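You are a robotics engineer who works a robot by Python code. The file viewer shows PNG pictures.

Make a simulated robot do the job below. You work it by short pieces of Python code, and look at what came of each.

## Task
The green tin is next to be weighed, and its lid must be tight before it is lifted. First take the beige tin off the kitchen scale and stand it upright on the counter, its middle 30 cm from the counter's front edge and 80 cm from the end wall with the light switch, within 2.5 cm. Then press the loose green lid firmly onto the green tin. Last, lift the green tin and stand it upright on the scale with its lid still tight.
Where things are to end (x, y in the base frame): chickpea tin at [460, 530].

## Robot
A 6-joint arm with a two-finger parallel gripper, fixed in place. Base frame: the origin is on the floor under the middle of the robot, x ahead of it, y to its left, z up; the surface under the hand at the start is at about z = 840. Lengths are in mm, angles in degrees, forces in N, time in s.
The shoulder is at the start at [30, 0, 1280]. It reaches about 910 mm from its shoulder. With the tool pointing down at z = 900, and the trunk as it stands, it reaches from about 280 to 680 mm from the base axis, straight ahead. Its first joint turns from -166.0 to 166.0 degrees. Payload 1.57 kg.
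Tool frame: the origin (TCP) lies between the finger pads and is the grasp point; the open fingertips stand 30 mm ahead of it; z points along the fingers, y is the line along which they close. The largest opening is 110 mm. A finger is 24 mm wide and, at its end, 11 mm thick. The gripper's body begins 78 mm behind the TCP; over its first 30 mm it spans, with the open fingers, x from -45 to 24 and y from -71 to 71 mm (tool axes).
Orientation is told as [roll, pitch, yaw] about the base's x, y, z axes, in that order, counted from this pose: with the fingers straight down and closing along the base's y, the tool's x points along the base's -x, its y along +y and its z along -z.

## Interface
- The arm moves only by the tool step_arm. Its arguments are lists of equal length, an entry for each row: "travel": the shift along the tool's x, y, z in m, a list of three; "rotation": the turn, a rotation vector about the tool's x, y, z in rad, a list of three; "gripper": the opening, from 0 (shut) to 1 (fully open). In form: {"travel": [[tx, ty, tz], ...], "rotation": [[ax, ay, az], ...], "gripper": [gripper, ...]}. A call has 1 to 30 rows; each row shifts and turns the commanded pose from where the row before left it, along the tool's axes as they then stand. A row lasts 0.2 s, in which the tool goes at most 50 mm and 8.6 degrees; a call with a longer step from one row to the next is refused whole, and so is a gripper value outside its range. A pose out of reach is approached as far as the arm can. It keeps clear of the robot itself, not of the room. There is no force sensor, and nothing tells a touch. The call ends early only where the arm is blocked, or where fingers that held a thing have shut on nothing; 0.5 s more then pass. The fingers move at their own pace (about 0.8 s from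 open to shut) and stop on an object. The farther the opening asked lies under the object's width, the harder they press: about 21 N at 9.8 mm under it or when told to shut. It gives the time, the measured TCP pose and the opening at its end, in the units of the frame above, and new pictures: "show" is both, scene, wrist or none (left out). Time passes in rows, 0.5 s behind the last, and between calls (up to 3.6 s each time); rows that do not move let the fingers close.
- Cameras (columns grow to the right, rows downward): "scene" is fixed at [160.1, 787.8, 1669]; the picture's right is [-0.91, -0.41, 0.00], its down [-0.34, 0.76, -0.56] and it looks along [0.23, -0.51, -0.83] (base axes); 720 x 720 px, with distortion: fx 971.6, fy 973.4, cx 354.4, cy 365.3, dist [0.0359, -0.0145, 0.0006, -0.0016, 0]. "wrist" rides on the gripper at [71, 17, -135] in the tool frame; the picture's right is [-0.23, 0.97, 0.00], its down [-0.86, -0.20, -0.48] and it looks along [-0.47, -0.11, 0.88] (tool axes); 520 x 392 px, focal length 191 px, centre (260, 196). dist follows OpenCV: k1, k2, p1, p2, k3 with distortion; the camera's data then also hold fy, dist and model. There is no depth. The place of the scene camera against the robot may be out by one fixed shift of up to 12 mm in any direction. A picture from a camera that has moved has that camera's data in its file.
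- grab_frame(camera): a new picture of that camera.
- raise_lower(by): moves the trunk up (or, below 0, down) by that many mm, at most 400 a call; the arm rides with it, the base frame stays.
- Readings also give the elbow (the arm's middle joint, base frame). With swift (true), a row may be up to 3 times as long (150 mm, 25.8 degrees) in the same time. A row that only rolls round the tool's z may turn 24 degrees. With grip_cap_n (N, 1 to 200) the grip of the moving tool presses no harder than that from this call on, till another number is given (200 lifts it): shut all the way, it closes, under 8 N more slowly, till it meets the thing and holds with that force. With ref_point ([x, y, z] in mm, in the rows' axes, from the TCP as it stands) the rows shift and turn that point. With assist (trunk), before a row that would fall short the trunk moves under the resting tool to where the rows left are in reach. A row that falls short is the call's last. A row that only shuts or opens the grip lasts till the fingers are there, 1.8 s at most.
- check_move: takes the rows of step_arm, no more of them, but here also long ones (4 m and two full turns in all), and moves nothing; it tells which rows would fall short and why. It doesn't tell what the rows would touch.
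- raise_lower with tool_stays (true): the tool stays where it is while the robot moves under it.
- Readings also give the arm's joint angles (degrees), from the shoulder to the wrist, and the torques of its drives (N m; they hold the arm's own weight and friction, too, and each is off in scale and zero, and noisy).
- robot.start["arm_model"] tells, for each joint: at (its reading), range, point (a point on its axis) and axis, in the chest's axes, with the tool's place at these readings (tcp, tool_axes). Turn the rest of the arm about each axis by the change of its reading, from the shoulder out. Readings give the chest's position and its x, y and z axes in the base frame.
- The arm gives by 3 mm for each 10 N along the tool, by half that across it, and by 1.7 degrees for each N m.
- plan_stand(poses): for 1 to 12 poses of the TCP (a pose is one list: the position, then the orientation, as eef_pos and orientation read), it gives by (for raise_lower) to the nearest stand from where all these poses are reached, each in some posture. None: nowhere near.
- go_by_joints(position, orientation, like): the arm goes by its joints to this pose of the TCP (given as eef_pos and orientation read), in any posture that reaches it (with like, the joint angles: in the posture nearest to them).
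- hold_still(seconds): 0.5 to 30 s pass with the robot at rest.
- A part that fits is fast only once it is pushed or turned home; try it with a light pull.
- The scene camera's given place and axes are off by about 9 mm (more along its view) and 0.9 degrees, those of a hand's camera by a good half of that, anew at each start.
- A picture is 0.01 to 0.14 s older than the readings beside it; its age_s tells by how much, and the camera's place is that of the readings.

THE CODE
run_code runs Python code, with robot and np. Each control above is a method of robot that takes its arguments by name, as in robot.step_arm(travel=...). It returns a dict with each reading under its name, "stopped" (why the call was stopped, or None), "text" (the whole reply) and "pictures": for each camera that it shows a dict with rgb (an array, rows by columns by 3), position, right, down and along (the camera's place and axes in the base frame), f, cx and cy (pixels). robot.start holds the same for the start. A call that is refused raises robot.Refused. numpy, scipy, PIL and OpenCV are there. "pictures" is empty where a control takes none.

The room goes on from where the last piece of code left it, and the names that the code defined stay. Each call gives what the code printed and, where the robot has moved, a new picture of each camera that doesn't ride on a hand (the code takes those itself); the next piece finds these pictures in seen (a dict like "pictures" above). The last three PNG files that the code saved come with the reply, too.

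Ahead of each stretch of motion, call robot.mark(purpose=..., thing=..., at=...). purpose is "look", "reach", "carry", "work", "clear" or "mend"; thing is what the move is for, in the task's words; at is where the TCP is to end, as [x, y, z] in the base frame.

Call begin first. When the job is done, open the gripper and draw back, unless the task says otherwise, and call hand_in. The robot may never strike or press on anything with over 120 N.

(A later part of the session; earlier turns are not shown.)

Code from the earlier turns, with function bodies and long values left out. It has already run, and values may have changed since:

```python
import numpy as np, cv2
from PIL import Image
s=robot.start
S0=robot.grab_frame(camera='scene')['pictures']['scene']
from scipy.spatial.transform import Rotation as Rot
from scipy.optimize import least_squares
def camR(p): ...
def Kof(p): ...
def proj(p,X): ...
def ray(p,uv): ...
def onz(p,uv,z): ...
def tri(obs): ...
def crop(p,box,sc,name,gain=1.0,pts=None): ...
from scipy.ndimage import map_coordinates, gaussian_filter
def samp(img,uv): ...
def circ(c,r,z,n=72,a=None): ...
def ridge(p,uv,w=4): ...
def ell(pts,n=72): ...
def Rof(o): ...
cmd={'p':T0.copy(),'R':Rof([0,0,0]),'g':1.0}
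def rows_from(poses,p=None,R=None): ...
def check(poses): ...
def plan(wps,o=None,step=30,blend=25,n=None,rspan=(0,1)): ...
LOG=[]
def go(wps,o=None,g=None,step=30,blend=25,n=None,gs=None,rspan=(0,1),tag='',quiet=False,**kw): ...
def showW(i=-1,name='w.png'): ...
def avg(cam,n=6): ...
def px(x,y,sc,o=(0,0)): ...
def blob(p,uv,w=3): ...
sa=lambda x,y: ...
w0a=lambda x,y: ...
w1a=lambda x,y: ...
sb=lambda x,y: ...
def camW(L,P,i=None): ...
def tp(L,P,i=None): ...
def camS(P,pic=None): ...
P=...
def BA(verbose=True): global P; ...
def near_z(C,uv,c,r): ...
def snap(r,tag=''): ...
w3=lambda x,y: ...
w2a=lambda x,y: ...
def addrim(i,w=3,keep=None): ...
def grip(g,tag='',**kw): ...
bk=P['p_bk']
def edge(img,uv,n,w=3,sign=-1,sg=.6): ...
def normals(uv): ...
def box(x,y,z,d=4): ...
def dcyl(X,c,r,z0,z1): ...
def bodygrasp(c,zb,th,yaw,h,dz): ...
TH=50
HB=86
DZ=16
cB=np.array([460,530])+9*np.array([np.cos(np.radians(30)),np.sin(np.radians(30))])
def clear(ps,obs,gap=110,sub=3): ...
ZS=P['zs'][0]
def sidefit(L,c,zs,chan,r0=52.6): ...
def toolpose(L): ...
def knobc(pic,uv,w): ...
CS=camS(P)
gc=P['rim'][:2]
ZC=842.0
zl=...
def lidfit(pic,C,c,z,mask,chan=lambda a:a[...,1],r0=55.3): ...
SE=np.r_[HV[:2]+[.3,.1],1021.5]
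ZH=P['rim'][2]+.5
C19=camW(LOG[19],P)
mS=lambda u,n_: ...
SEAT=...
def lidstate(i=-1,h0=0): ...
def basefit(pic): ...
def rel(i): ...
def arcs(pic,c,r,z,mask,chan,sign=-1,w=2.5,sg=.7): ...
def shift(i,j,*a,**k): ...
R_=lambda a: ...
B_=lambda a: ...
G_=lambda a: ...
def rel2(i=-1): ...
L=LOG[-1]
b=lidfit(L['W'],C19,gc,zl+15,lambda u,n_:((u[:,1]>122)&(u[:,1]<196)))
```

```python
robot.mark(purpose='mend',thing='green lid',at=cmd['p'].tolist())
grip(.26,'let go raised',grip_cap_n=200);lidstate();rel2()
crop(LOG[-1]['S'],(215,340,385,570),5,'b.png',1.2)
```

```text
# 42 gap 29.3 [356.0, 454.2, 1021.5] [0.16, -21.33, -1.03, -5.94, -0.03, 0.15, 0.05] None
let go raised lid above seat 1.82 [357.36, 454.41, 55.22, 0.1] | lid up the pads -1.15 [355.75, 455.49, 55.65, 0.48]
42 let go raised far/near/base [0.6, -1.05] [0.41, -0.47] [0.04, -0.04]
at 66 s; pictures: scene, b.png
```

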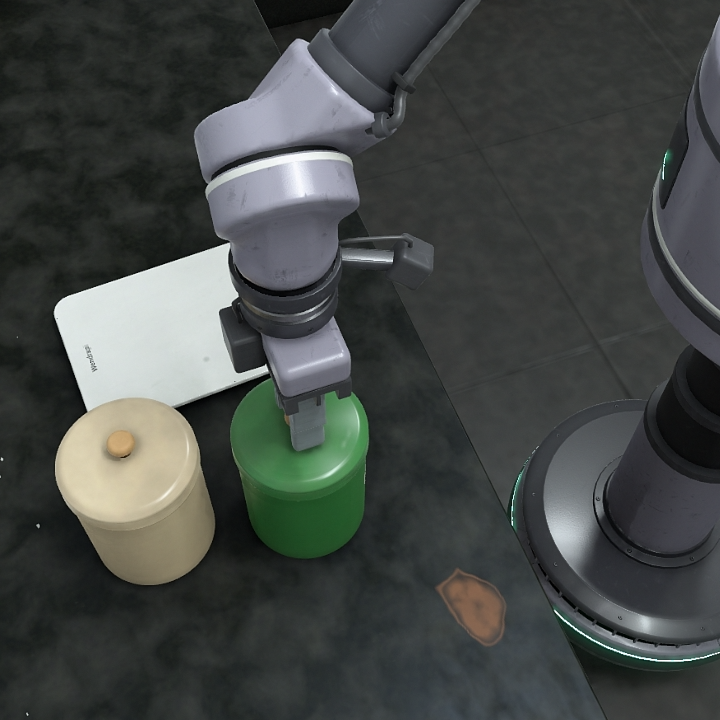

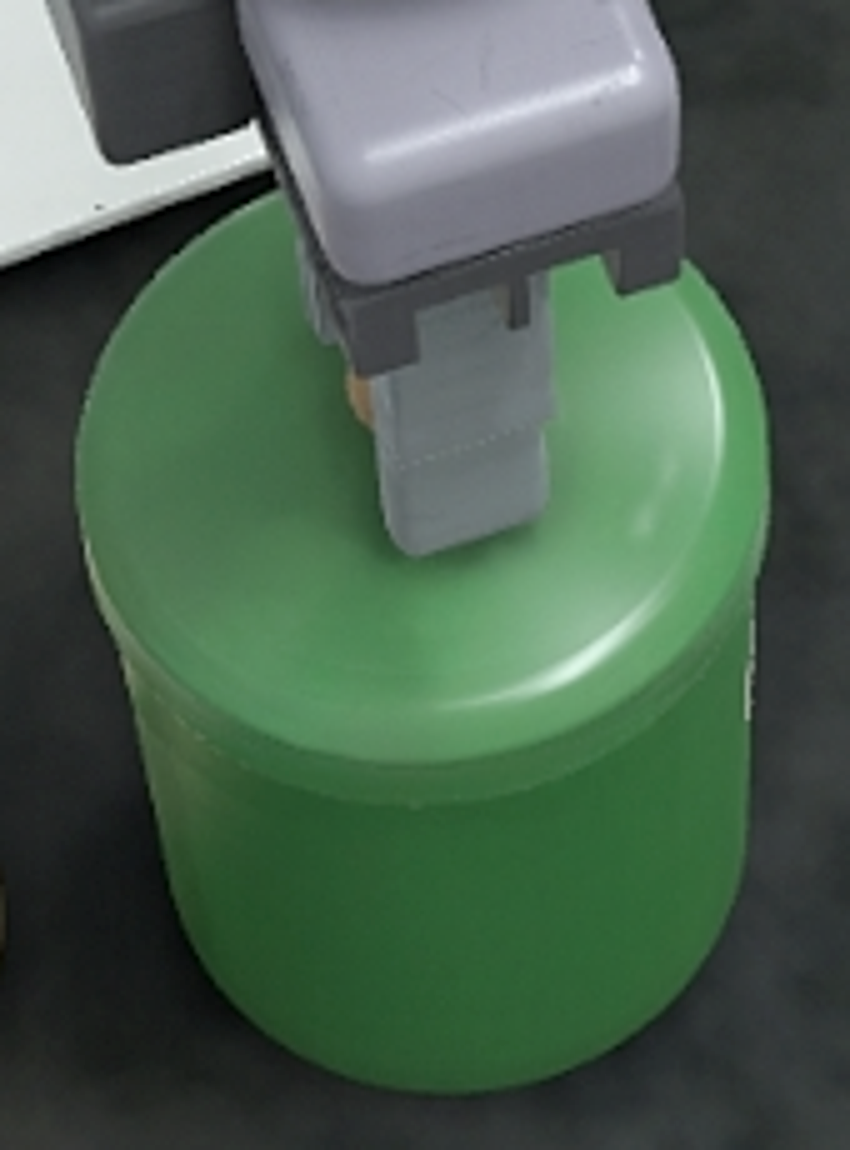

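```python
SE[:2]=cmd['p'][:2]
robot.mark(purpose='mend',thing='green lid',at=[SE[0],SE[1],1050])
grip(0,'regrip')
go([np.r_[SE[:2],1050]],n=4,tag='lid clear',quiet=True);lidstate(-1,28)
a=lidfit(LOG[-1]['S'],CS,gc,ZH+28,mS);e=a[:2]-SEAT;print('offset',e,LOG[-1]['gap'])
if np.linalg.norm(e)<1.1:
    robot.mark(purpose='work',thing='green lid',at=[SE[0],SE[1],1005])
    go([np.r_[SE[:2],1005]],n=10,tag='final press');rel2()
    robot.mark(purpose='clear',thing='green lid',at=[SE[0],SE[1],1016.5])
    go([np.r_[SE[:2],1016.5]],n=3,tag='eased',quiet=True);rel2()
    grip(.28,'let go');rel2()
AM=s['arm_model']
def fk(q,chest=np.array([0,0,1280.])):
    R=np.eye(3);t=np.zeros(3)
    for j in range(7):
        ax=np.array(AM['axis'][j]);
        if not ax.any():continue
        Q=Rot.from_rotvec(ax/np.linalg.norm(ax)*np.radians(q[j]-AM['at'][j])).as_matrix();pt=np.array(AM['point'][j])
        t=t+R@(pt-Q@pt);R=R@Q
    return R@np.array(AM['tcp'])+t+chest,R@np.array(AM['tool_axes']).T
def ik(p,R,q0):
    f=least_squares(lambda q:np.r_[fk(q)[0]-p,300*Rot.from_matrix(fk(q)[1]@R.T).as_rotvec(),1e-3*(q-q0)],q0);return f.x
def ikpath(ps,q):
    o=[]
    for p,R in ps:q=ik(p,R,q);o.append(q)
    return np.array(o)
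cS=np.array([565.5,356.5])
for yaw in(-10,5,20,45,75,90,105):
    pG,RG=bodygrasp(gc,ZC,TH,yaw,HB,DZ);O=[0,-TH,yaw]
    ps=plan([cmd['p']+[0,0,45],pG-120*RG[:,2]+[0,0,35],pG-62*RG[:,2]],O,step=45,blend=35,rspan=(.08,.8),n=12)
    pS,_=bodygrasp(cS,ZS,TH,yaw,HB,DZ)
    Q=ikpath(ps+[(pG,RG)]+[(pG+(pS-pG)*t,RG) for t in(.33,.66,1)],LOG[-1]['q'])
    print(yaw,'pre',Q[11],'pick',Q[12],'place',Q[-1],'min|j6|',np.abs(Q[:,5]).min().round())
```

```text
# 43 gap 20.3 [356.0, 454.2, 1021.5] [-0.11, -21.33, -1.02, -5.92, -0.03, 0.06, 0.19] None
lid clear lid above seat 27.66 [357.03, 455.66, 54.97, 0.43] | lid up the pads -1.04 [355.8, 455.52, 55.68, 0.22]
offset [0.1 0.4] 20.3
# 45 cmd [ 355.7  455.6 1005. ] stopped None
time: 70.1
eef_pos: [354.3, 453.8, 1016.7]
orientation: [0.1, -0.3, 45.2]
finger_gap: 20.4
joint angles: [-54.3, 55.0, 0.0, 77.8, -14.5, 54.8, -5.4]
joint torques: [1.55, -2.41, -0.47, 1.62, -0.2, -0.4, 0.15]
elbow: [208.2, 245.6, 1445.8]
joints allow a turn about the tool's z of: [170.0, -160.0]
trunk travel left (down, up): [-273.0, 317.0]
chest position: [-1.4, -2.7, 1280.3]
chest axes: [[1.0, 0.0, 0.0016], [0.0, 1.0, 0.0016], [-0.0016, -0.0016, 1.0]]
45 final press far/near/base [0.09, -0.09] [0.09, -0.03] [0.06, -0.04]
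46 eased far/near/base [0.11, -0.1] [0.04, -0.01] [0.07, -0.05]
# 47 gap 31.4 [354.3, 453.9, 1016.7] [-0.02, -18.13, -0.88, -4.95, -0.08, -0.01, 0.14] None
47 let go far/near/base [0.1, -0.1] [0.03, -0.02] [0.07, -0.04]
-10 pre [-80.4  64.1  -0.   87.9 -85.9  65.2 127.6] pick [-75.   70.1  -0.   83.8 -90.3  61.7 129.9] place [ -49.    68.4   -0.    82.6 -105.4   47.8  128.2] min|j6| 39.0
5 pre [ -79.4   58.9    0.   103.8 -105.2   55.5  142.4] pick [ -73.6   66.     0.    96.8 -110.3   53.5  143.3] place [ -45.1   64.8    0.    93.2 -132.1   41.1  144.7] min|j6| 31.0
20 pre [ -75.6   55.7    0.   116.4 -132.5   53.5  156.8] pick [ -70.2   63.5    0.   106.9 -136.2   51.6  155.8] place [ -39.6   62.9    0.    99.5 -162.6   39.2  159.4] min|j6| 23.0
45 pre [ -61.6   54.    -0.   128.7 -180.6   61.6  164.4] pick [ -59.5   61.8   -0.   116.4 -180.1   56.3  164.4] place [ -28.7   62.7   -0.   100.  -212.9   39.1  178.5] min|j6| 10.0
75 pre [ -39.7   54.3   -0.   124.8  128.9   57.6 -194.7] pick [ -43.8   62.2   -0.   113.4  132.5   54.  -191.2] place [ -18.8   67.7   -0.    84.5   84.8   46.4 -154.9] min|j6| 13.0
90 pre [ -32.7   55.9    0.   115.5  101.9   53.4 -184. ] pick [ -38.3   63.6    0.   106.2  106.8   51.6 -182.1] place [ -16.5   73.1    0.    70.    58.3   58.3 -146.8] min|j6| 21.0
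105 pre [ -29.2   59.3   -0.   102.6   73.5   56.  -170.9] pick [ -35.    66.3   -0.    95.9   79.8   53.9 -170.7] place [ -15.7   82.1   -0.    48.4   36.2   76.6 -144.4] min|j6| 28.0
at 72 s; pictures: scene
```

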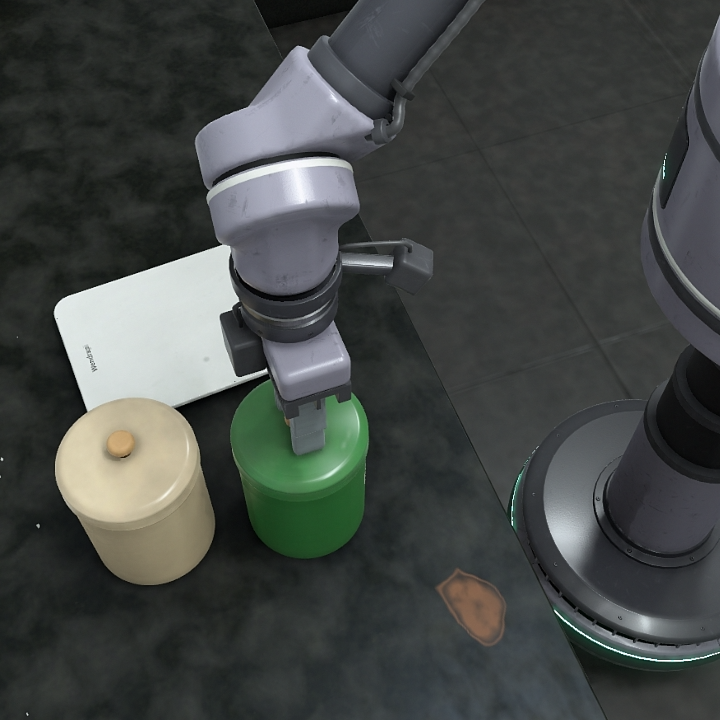

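```python
YG=-3;O3=[0,-TH,YG]
pG,RG=bodygrasp(gc,ZC,TH,YG,HB,DZ);preG=pG-62*RG[:,2]
cB2=cB+[.7,-.8]
obs={'beige':(cB2,55.5,ZC,ZC+142),'bknob':(cB2,11,ZC+140,ZC+166),'green':(gc,52.8,ZC,ZC+135),'glid':(gc,55.2,ZC+121,ZC+142)}
wps=[cmd['p']+[0,0,45],pG-120*RG[:,2]+[15,0,35],preG]
ps=plan(wps,O3,step=30,blend=35,rspan=(.08,.8));cl=clear(ps,obs);[print(k,v) for k,v in cl.items()]
tr,ro=rows_from(ps+[(pG,RG)]);t=robot.check_move(travel=tr,rotation=ro,gripper=[1]*len(tr))['text'];print(t)
if 'every row' in t and min(cl['beige'])>15 and min(cl['glid'][1:])>=5:
    robot.mark(purpose='reach',thing='green tin',at=preG.tolist())
    go(wps,O3,step=30,blend=35,rspan=(.08,.8),gs=lambda ps:[.28]*3+[1.0]*(len(ps)-3),tag='pregrasp green');L=LOG[-1];rel2()
    C=camW(L,P)
    crop(L['W'],(100,40,440,280),5,'a.png',1.2,np.r_[proj(C,circ(gc,52.6,ZC+1)),proj(C,circ(gc,55,ZC+121)),proj(C,circ(gc,55,ZC+135.5))])
    c2,r2=sidefit(L,gc,np.linspace(ZC+30,ZC+90,20),lambda a:a[...,1]-a[...,0]);p,R=toolpose(L);lat=R.T@(np.r_[c2,ZC+HB]-p);print(c2,r2,lat,R.T@(np.r_[gc,ZC+HB]-p))
```

```text
beige [71, 72, 73, 77, 84, 94, 100, 106, 112, 118, 121, 115, 104, 95, 91, 87, 85, 83, 83]
bknob [115, 115, 116, 117, 120, 128, 136, 142, 149, 155, 160, 156, 146, 139, 135, 132, 129, 128, 128]
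green [11, 15, 22, 29, 38, 46, 48, 49, 51, 51, 47, 39, 31, 23, 17, 12, 10, 10, 9]
glid [4, 8, 15, 22, 31, 38, 40, 42, 44, 43, 40, 33, 25, 18, 12, 9, 8, 7, 7]
every row is in reach
# 48 cmd [296.7 458.8 978.1] stopped None
time: 76.1
eef_pos: [295.4, 457.4, 976.6]
orientation: [0.0, -49.9, -3.0]
finger_gap: 109.9
joint angles: [-80.3, 61.6, 0.0, 95.9, -93.8, 59.8, 134.6]
joint torques: [-0.07, -19.59, -0.76, -4.49, -0.33, 0.7, 0.23]
elbow: [88.1, 317.7, 1411.9]
joints allow a turn about the tool's z of: [30.0, -300.0]
trunk travel left (down, up): [-273.0, 317.0]
chest position: [-1.2, -0.1, 1280.7]
chest axes: [[1.0, 0.0, 0.0], [0.0, 1.0, 0.0], [0.0, 0.0, 1.0]]
48 pregrasp green far/near/base [0.03, -0.03] [0.04, -0.08] [0.01, 0.0]
[356.3 455.1] 53.058297013956825 [-1.  -0.  78.3] [-1.   0.6 78.3]
at 76 s; pictures: scene, a.png
```

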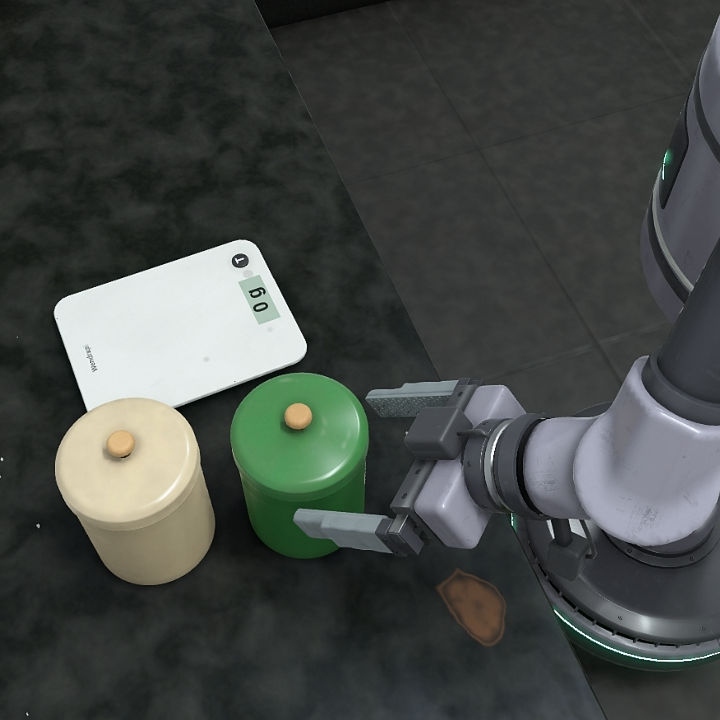

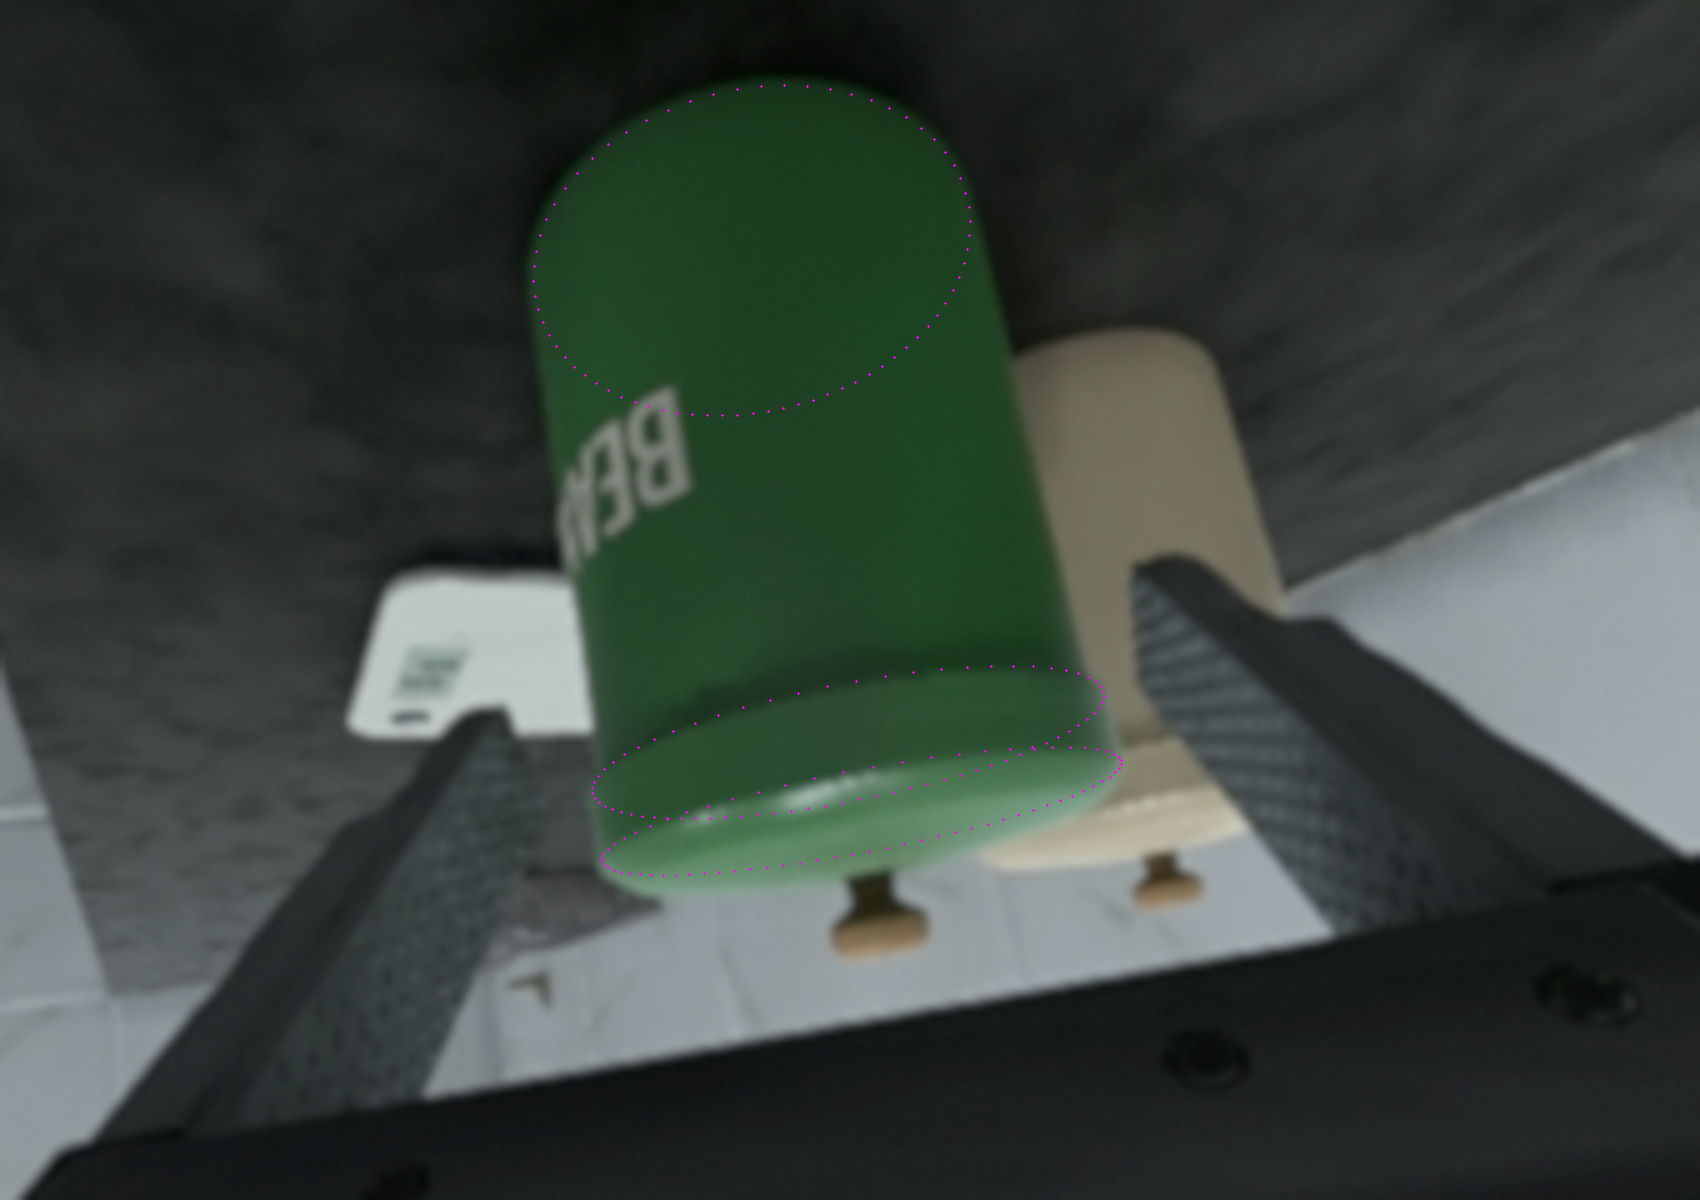

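```python
pG2=pG+[0,0,-2]
robot.mark(purpose='reach',thing='green tin',at=pG2.tolist())
go([pG2],step=14,tag='around green');rel2()
b=shift(len(LOG)-1,21,SEAT,55.15,ZH,lambda u,n_:(n_[:,1]<.05)&(u[:,0]<262),G_);print(b)
if np.linalg.norm(b)<1.5:
    grip(0,'closed green');rel2()
showW();crop(LOG[-1]['S'],(200,340,460,580),5,'b.png',1.2)
pS,_=bodygrasp(cS,ZC+19.2,TH,YG,HB-2,DZ);pS=pS+[0,0,.3]
d0=pG2-np.r_[gc,0]
wps=[pG2+[0,0,42],d0+[425,385,46],pS+[0,0,27],pS]
ps=plan(wps,O3,step=24,blend=45);cl=clear(ps,{'beige':(cB2,55.5,ZC,ZC+142)},gap=104.4);print(cl)
ctr=np.array([p+DZ*R[:,2]-[0,0,HB-2] for p,R in ps]);print(np.c_[ctr,np.hypot(*(ctr[:,:2]-cB2).T)-111,(ctr[:,:2]-[415,318])@[-.75,.66]-53])
tr,ro=rows_from(ps);print(robot.check_move(travel=tr,rotation=ro,gripper=[0]*len(tr))['text'])
print('scale corners',onz(CS,[(52,304),(97,436),(311,356),(247,236)],861))
```

```text
# 49 cmd [344.2 456.3 936.3] stopped None
time: 77.9
eef_pos: [342.8, 453.6, 936.4]
orientation: [-0.1, -50.0, -2.9]
finger_gap: 109.9
joint angles: [-74.6, 68.4, 0.0, 90.2, -98.9, 57.0, 136.4]
joint torques: [-0.22, -20.46, -0.53, -3.7, -0.36, 0.65, 0.14]
elbow: [120.8, 319.9, 1374.0]
joints allow a turn about the tool's z of: [30.0, -310.0]
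trunk travel left (down, up): [-273.0, 317.0]
chest position: [-1.3, -0.1, 1280.7]
chest axes: [[1.0, 0.0, 0.0001], [0.0, 1.0, 0.0], [-0.0001, 0.0, 1.0]]
49 around green far/near/base [0.02, -0.08] [0.01, -0.09] [-0.01, 0.05]
[-0.  -0.1]
# 50 gap 105.6 [342.8, 453.5, 936.3] [-0.43, -20.73, -0.98, -4.05, -0.22, 0.8, 0.15] None
50 closed green far/near/base [-0.13, -0.14] [-0.05, -0.21] [-0.17, -0.07]
{'beige': [36, 36, 36, 35, 28, 22, 20, 23, 28, 31, 35, 38, 43, 50, 56, 59, 55, 53, 53]}
[[ 356.4  455.7  844.4   25.6   81.8]
 [ 356.4  455.7  851.1   25.6   81.8]
 [ 356.4  455.7  861.8   25.6   81.8]
 [ 358.3  453.8  875.4   25.2   79.2]
 [ 367.7  444.1  884.3   23.9   65.7]
 [ 381.   430.3  885.4   24.4   46.6]
 [ 395.7  415.3  886.3   28.    25.7]
 [ 412.5  400.8  887.1   33.2    3.5]
 [ 432.1  388.8  887.7   38.4  -19.1]
 [ 453.7  380.   888.    43.4  -41.1]
 [ 476.1  374.6  888.2   48.3  -61.5]
 [ 498.   370.2  888.3   55.1  -80.8]
 [ 518.5  366.   888.3   64.   -98.9]
 [ 537.3  362.2  888.4   73.8 -115.6]
 [ 553.8  358.9  888.4   83.5 -130.1]
 [ 564.6  356.7  881.2   90.4 -139.6]
 [ 565.5  356.5  870.6   91.  -140.5]
 [ 565.5  356.5  863.9   91.  -140.5]
 [ 565.5  356.5  861.5   91.  -140.5]]
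every row is in reach
scale corners [[685.  372.2 861. ]
 [559.4 482.5 861. ]
 [418.6 318.9 861. ]
 [548.8 209.4 861. ]]
at 79 s; pictures: scene, w.png, b.png
```

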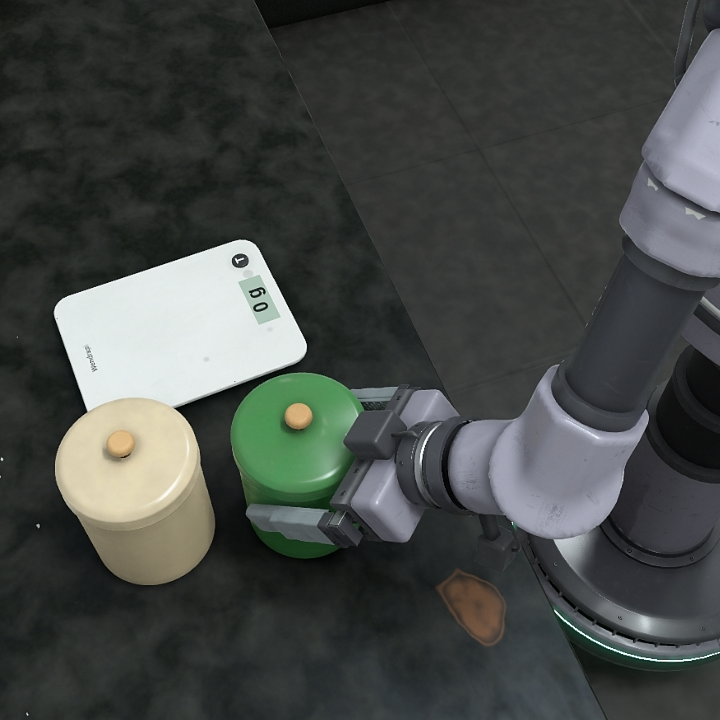

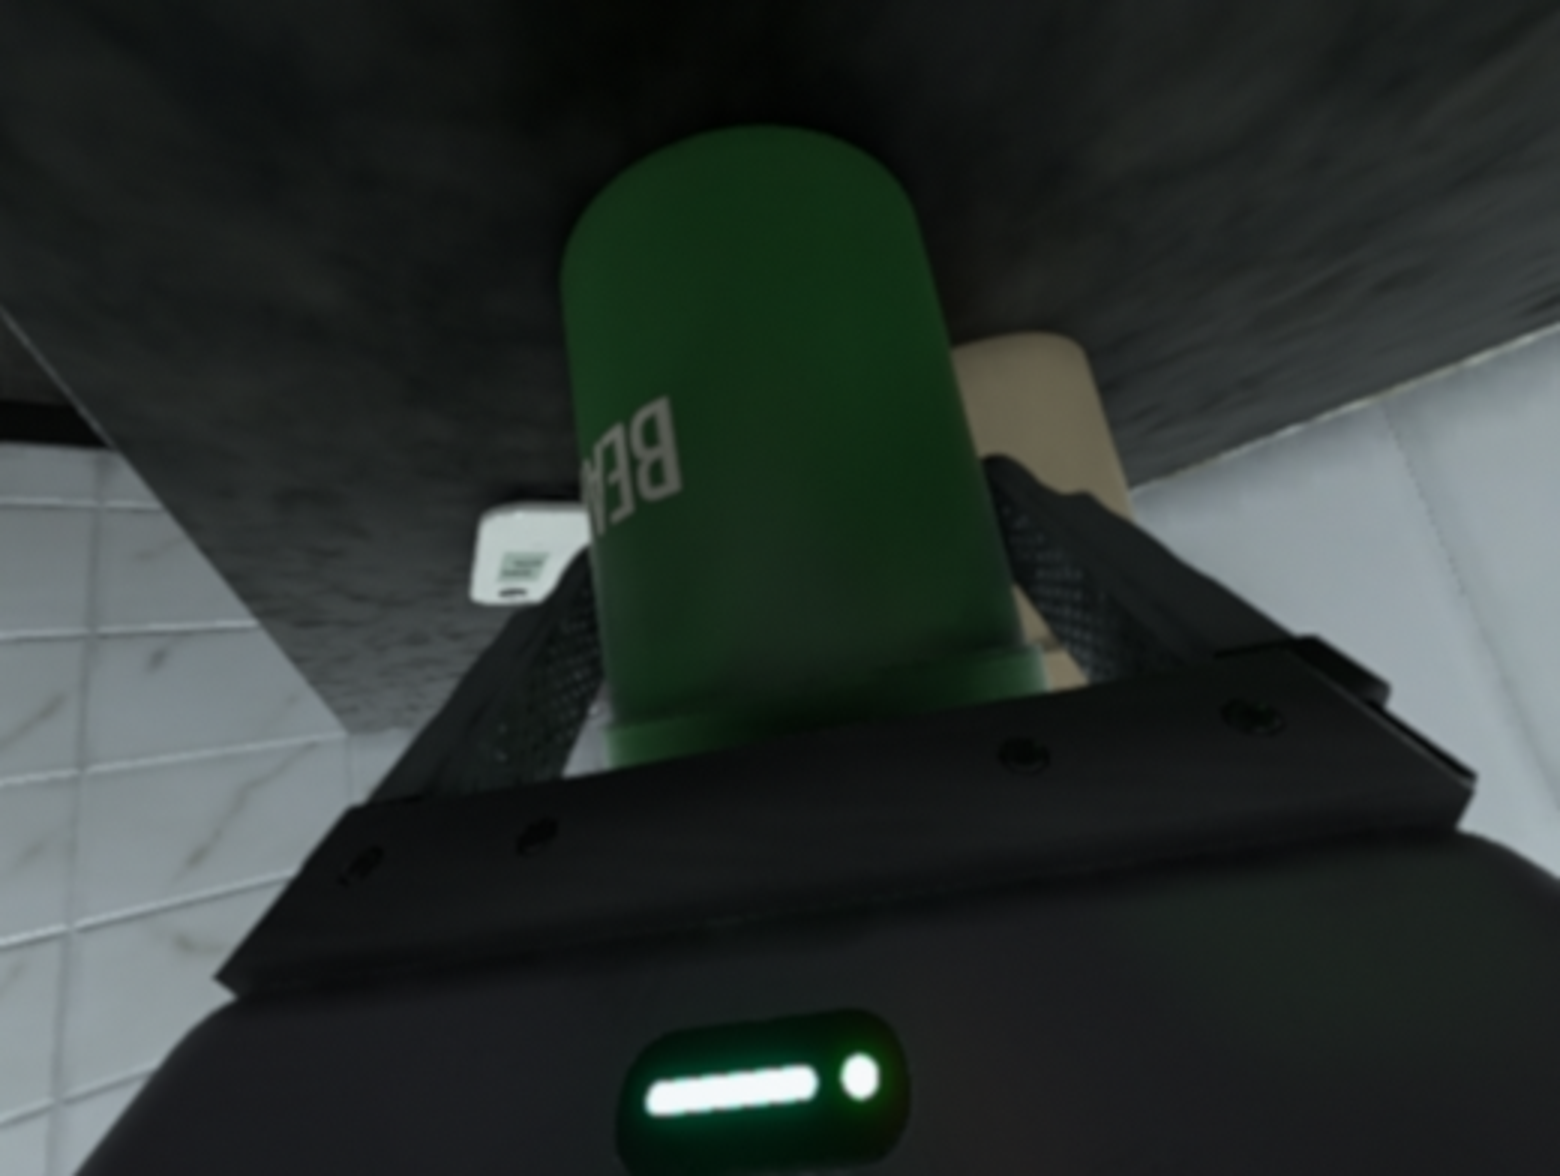

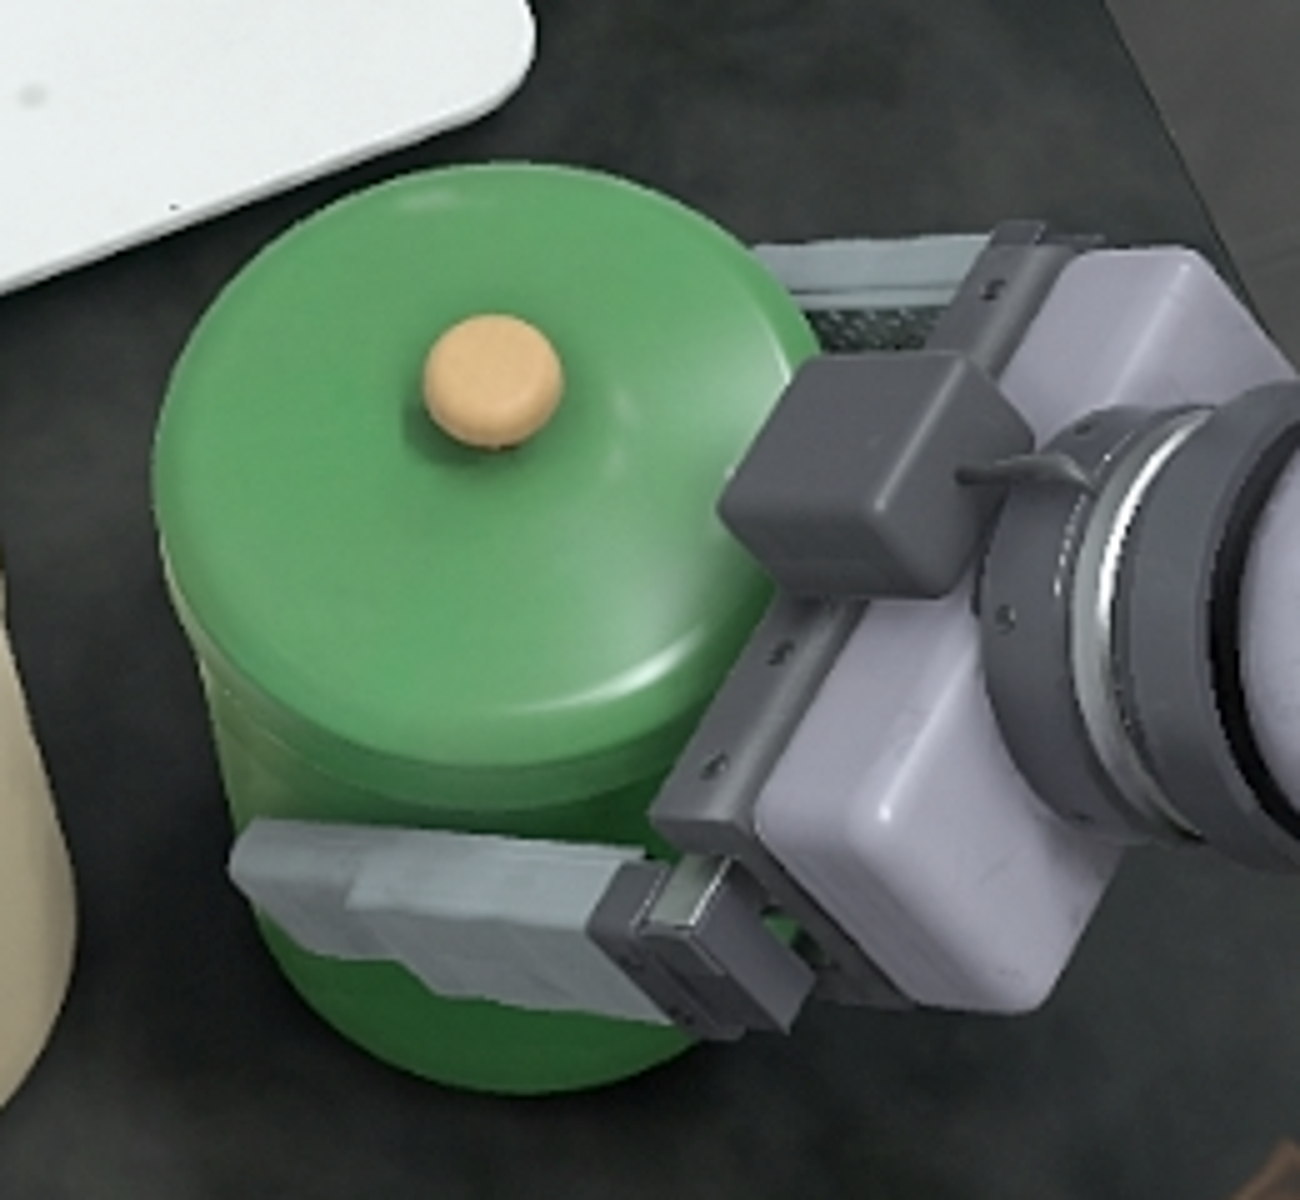

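```python
robot.mark(purpose='carry',thing='green tin',at=pS.tolist())
go(wps,O3,step=22,blend=45,tag='green on scale');L=LOG[-1];print(toolpose(L)[0])
showW();crop(L['S'],(30,160,350,450),4,'b.png',1.2,np.r_[proj(CS,circ(cS,52.6,862)),proj(CS,circ(cS,55,996.8))])
```

```text
# 51 cmd [553.3 357.1 955.8] stopped None
time: 83.3
eef_pos: [552.3, 356.0, 955.5]
orientation: [-0.1, -49.9, -2.9]
finger_gap: 105.6
joint angles: [-47.4, 66.6, 0.0, 88.2, -117.2, 43.9, 136.1]
joint torques: [-0.31, -25.23, -0.63, -6.36, -0.65, 1.38, 0.04]
elbow: [252.2, 242.3, 1380.6]
joints allow a turn about the tool's z of: [30.0, -310.0]
trunk travel left (down, up): [-273.0, 317.0]
chest position: [0.5, -0.4, 1280.6]
chest axes: [[1.0, 0.0, -0.0004], [0.0, 1.0, -0.0002], [0.0004, 0.0002, 1.0]]
[552.7 356.6 956.4]
at 83 s; pictures: scene, w.png, b.png
```

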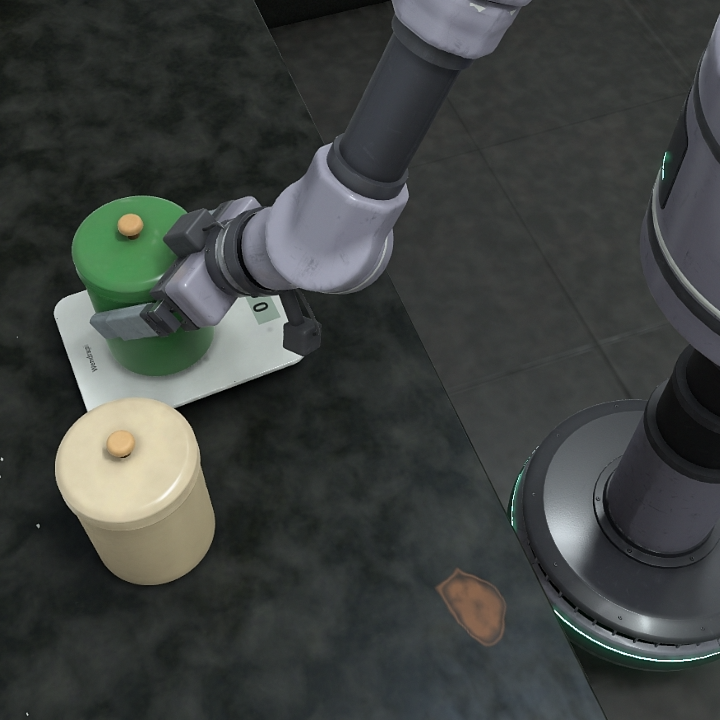

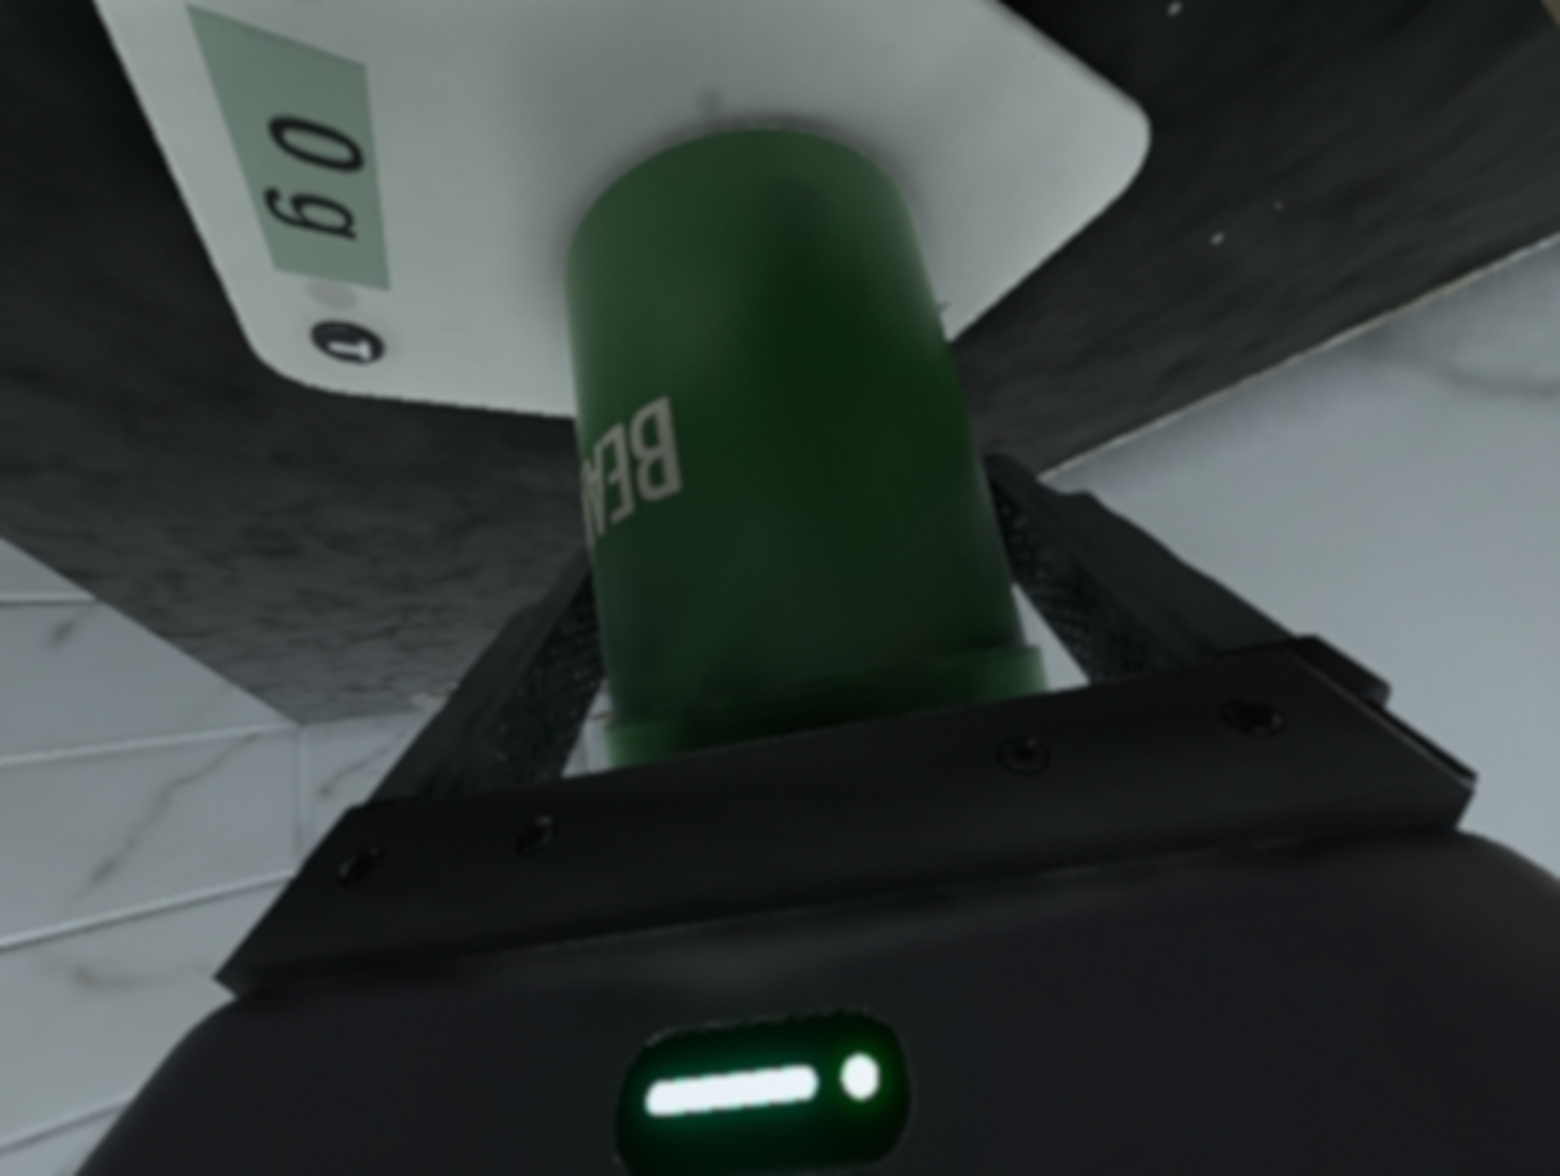

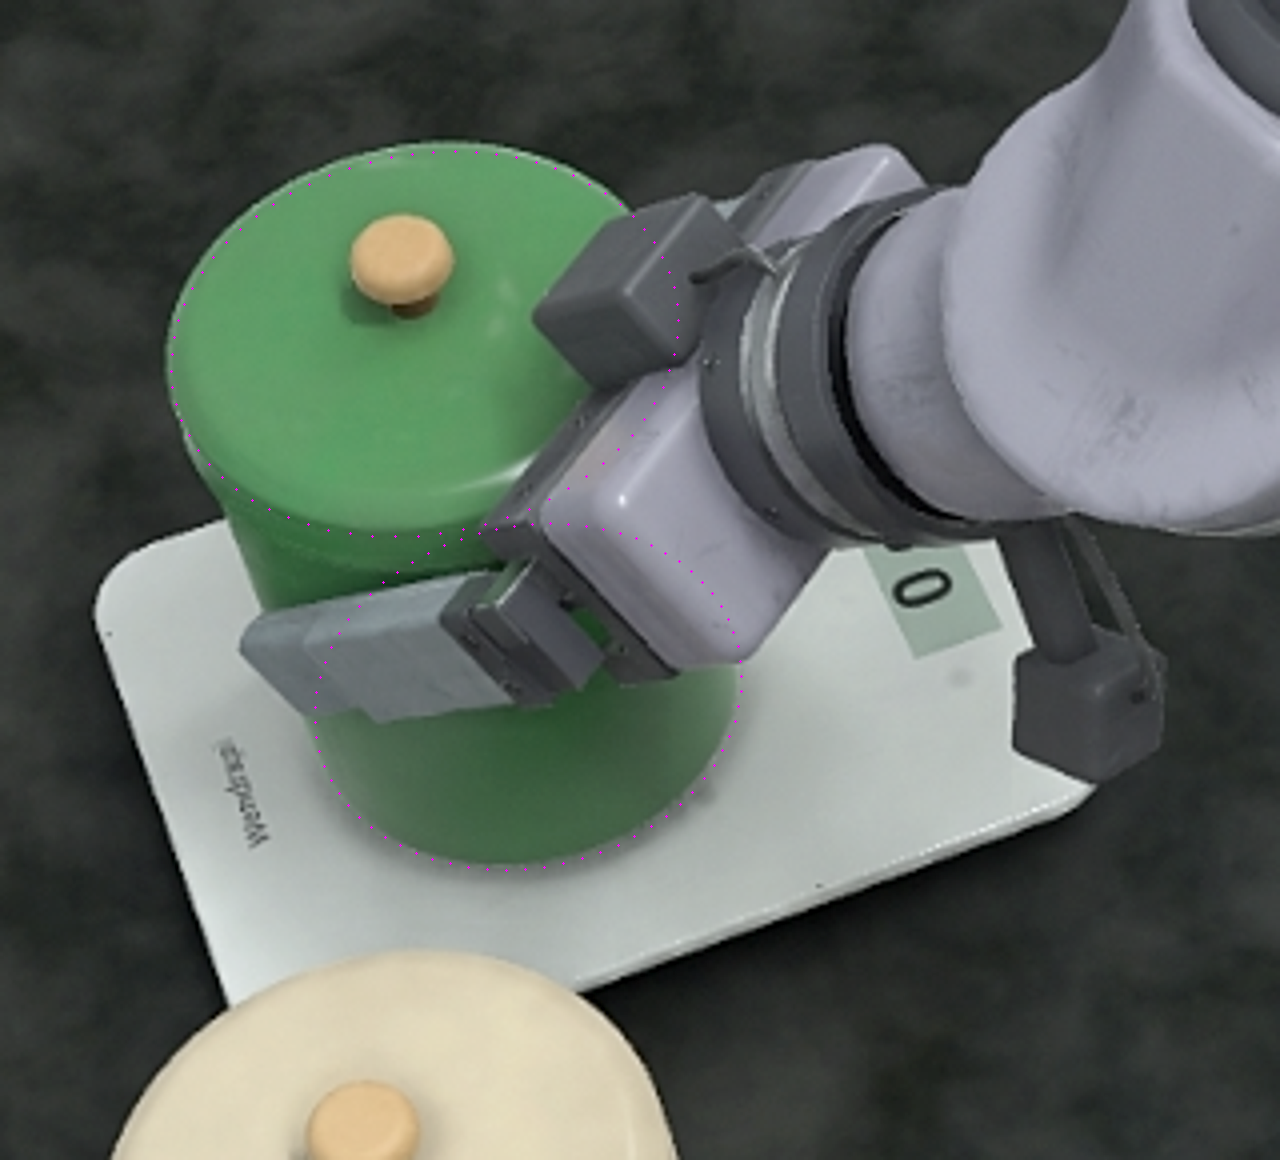

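```python
pS2=pS-[0,0,3]
robot.mark(purpose='carry',thing='green tin',at=pS2.tolist())
go([pS2],n=2,tag='green down');L=LOG[-1];print(toolpose(L)[0]);showW()
```

```text
# 52 cmd [553.3 357.1 952.8] stopped None
time: 84.0
eef_pos: [552.6, 356.1, 952.6]
orientation: [0.0, -50.1, -2.9]
finger_gap: 105.6
joint angles: [-47.4, 67.0, 0.0, 88.0, -117.5, 44.0, 136.4]
joint torques: [-0.07, -23.92, -0.76, -5.69, -0.49, 1.37, 0.12]
elbow: [253.7, 244.1, 1381.6]
joints allow a turn about the tool's z of: [30.0, -310.0]
trunk travel left (down, up): [-273.0, 317.0]
chest position: [0.2, -0.5, 1280.6]
chest axes: [[1.0, 0.0, -0.0002], [0.0, 1.0, -0.0002], [0.0002, 0.0002, 1.0]]
[552.8 356.2 953. ]
at 84 s; pictures: scene, w.png
```

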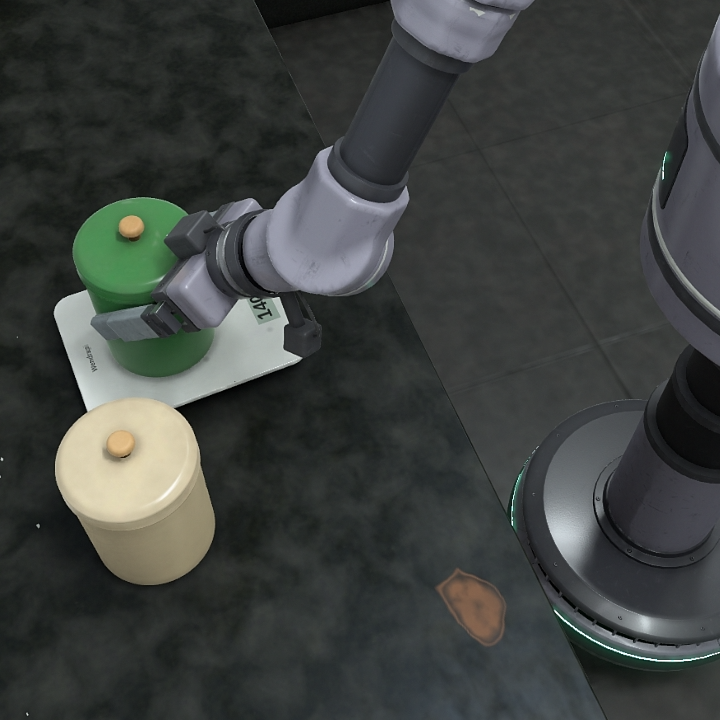

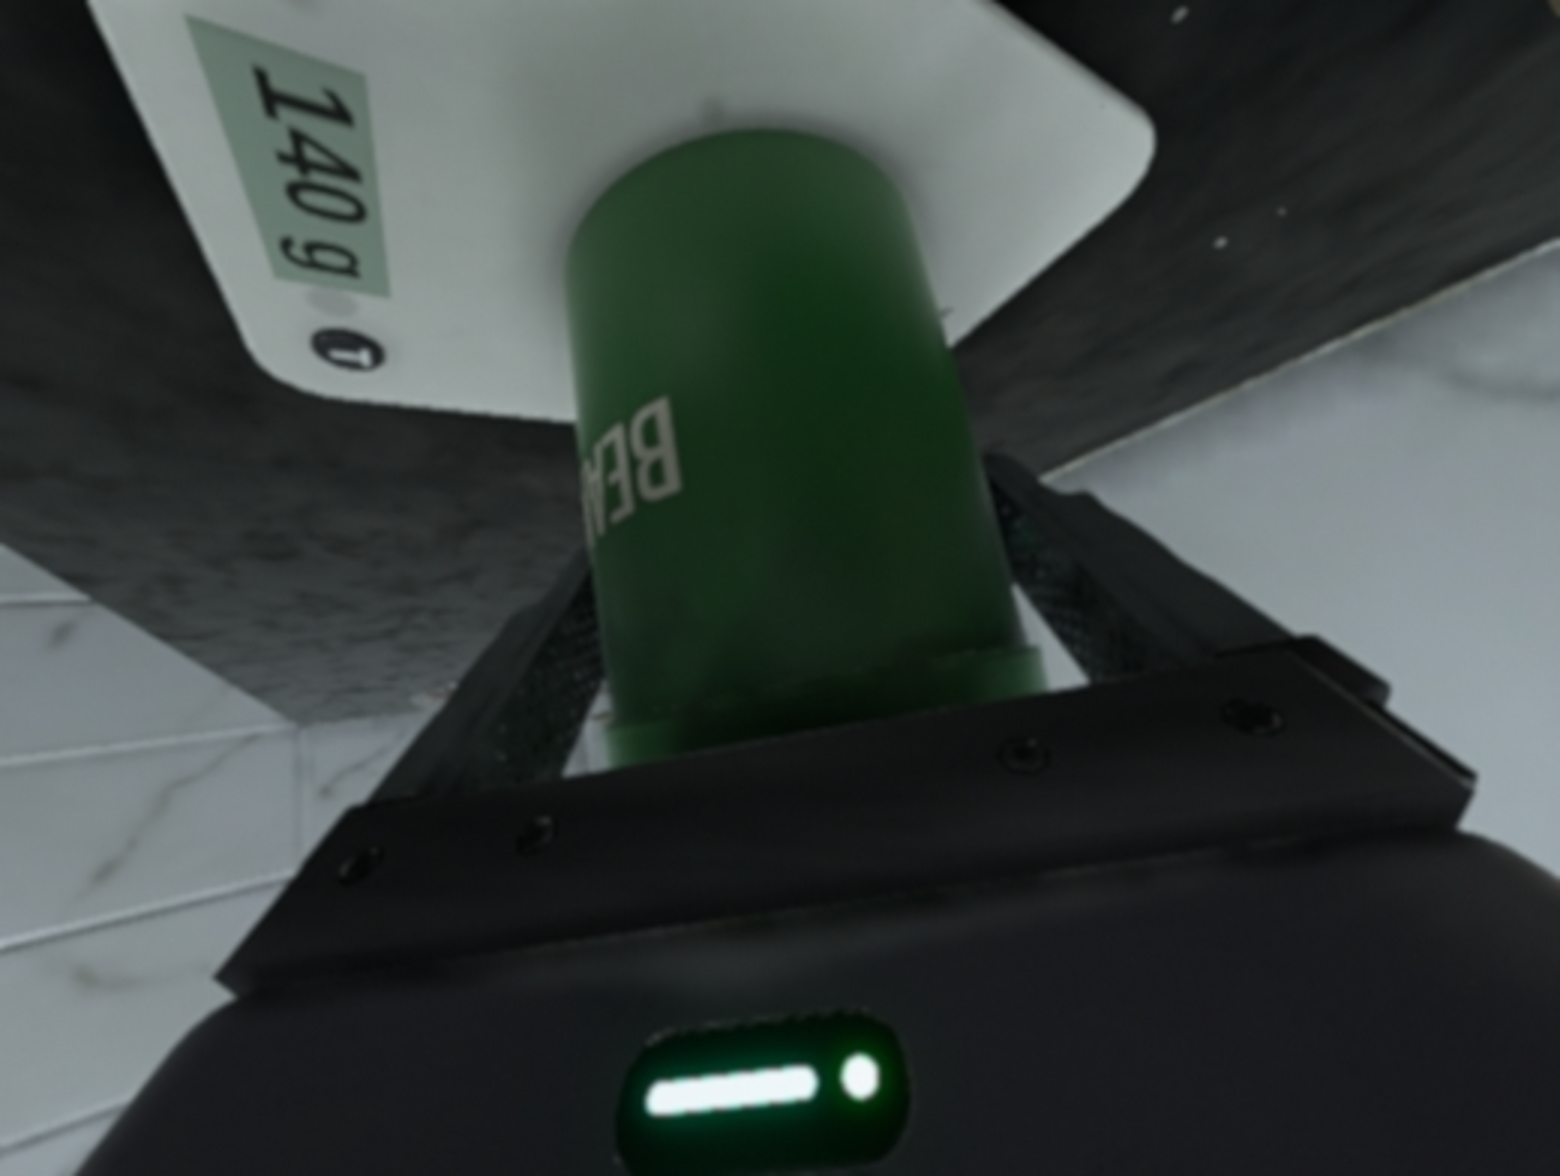

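```python
pS3=pS2-[0,0,1.5];end=pS3-140*RG[:,2]+[0,0,20]
robot.mark(purpose='clear',thing='green tin',at=end.tolist())
tr,ro=rows_from([(pS3,RG),(pS3,RG)]);r=robot.step_arm(travel=tr,rotation=ro,gripper=[0,1]);cmd.update(p=pS3,g=1.0);snap(r,'released green');print(r['finger_gap'],r['eef_pos'],r['stopped'])
wps=[pS3-85*RG[:,2],end]
cl=clear(plan(wps,O3,step=22,blend=20),{'beige':(cB2,55.5,ZC,ZC+166),'glid':(cS,55.2,981,1003)});print(cl)
if r['finger_gap']>109 and min(cl['beige'])>15:
    go(wps,O3,step=22,blend=20,tag='end')
L=LOG[-1];showW();crop(L['S'],(30,170,330,600),3,'b.png',1.2)
# seat check: green on the scale against the closed beige tin in the first picture; beige now against the seated green
def absfit(pic,c,zb,chan,bsign,bchan):
    out=[]
    for r_,z,mk,ch,sg in((55.2,zb+135.7,lambda u,n_:n_[:,1]<0,chan,-1),(52.5,zb+1,lambda u,n_:n_[:,1]>.25,bchan,bsign)):
        d,J=arcs(pic,c,r_,z,mk,ch,sign=sg,w=3.5);out.append(least_squares(lambda v:J[:,:2]@v-d,[0,0],loss='soft_l1',f_scale=.1).x+c[:2])
    return np.round(out,2).tolist(),np.round(out[0]-out[1],2).tolist()
print('beige start',absfit(S0,cS,861,G_,1,B_));print('green now  ',absfit(L['S'],cS,861,G_,1,B_))
print('beige now  ',absfit(L['S'],cB2,ZC,lambda a:a[...,0]-a[...,2],-1,R_));print('beige at set-down',absfit(LOG[14]['S'],cB2,ZC,lambda a:a[...,0]-a[...,2],-1,R_))
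a=np.hstack([np.array(Image.fromarray(p_['rgb']).crop((60,185,230,390)).resize((850,1025),Image.BICUBIC)) for p_ in(S0,L['S'])]);Image.fromarray(a).save('c.png')
```

```text
110.0 [553.7, 355.5, 951.9] None
{'beige': [46, 45, 45, 45, 45, 46, 46, 49, 53, 55, 56], 'glid': [6, 6, 6, 6, 9, 18, 29, 44, 56, 65, 68]}
# 54 cmd [ 446.2  362.8 1061.3] stopped None
time: 87.3
eef_pos: [445.3, 361.5, 1060.0]
orientation: [0.0, -50.1, -2.9]
finger_gap: 110.0
joint angles: [-58.2, 46.5, 0.0, 109.3, -109.1, 49.5, 134.8]
joint torques: [0.25, -18.61, -0.26, -4.14, -0.24, 0.65, 0.04]
elbow: [174.6, 231.0, 1490.7]
joints allow a turn about the tool's z of: [30.0, -300.0]
trunk travel left (down, up): [-273.0, 317.0]
chest position: [0.0, -0.7, 1280.6]
chest axes: [[1.0, 0.0, 0.0], [0.0, 1.0, 0.0], [0.0, 0.0, 1.0]]
beige start ([[566.62, 355.95], [565.27, 357.51]], [1.34, -1.56])
green now   ([[565.84, 356.3], [565.69, 356.91]], [0.15, -0.61])
beige now   ([[468.78, 533.28], [468.98, 533.77]], [-0.2, -0.5])
beige at set-down ([[468.7, 533.21], [468.9, 533.67]], [-0.21, -0.46])
at 87 s; pictures: scene, w.png, b.png, c.png
```

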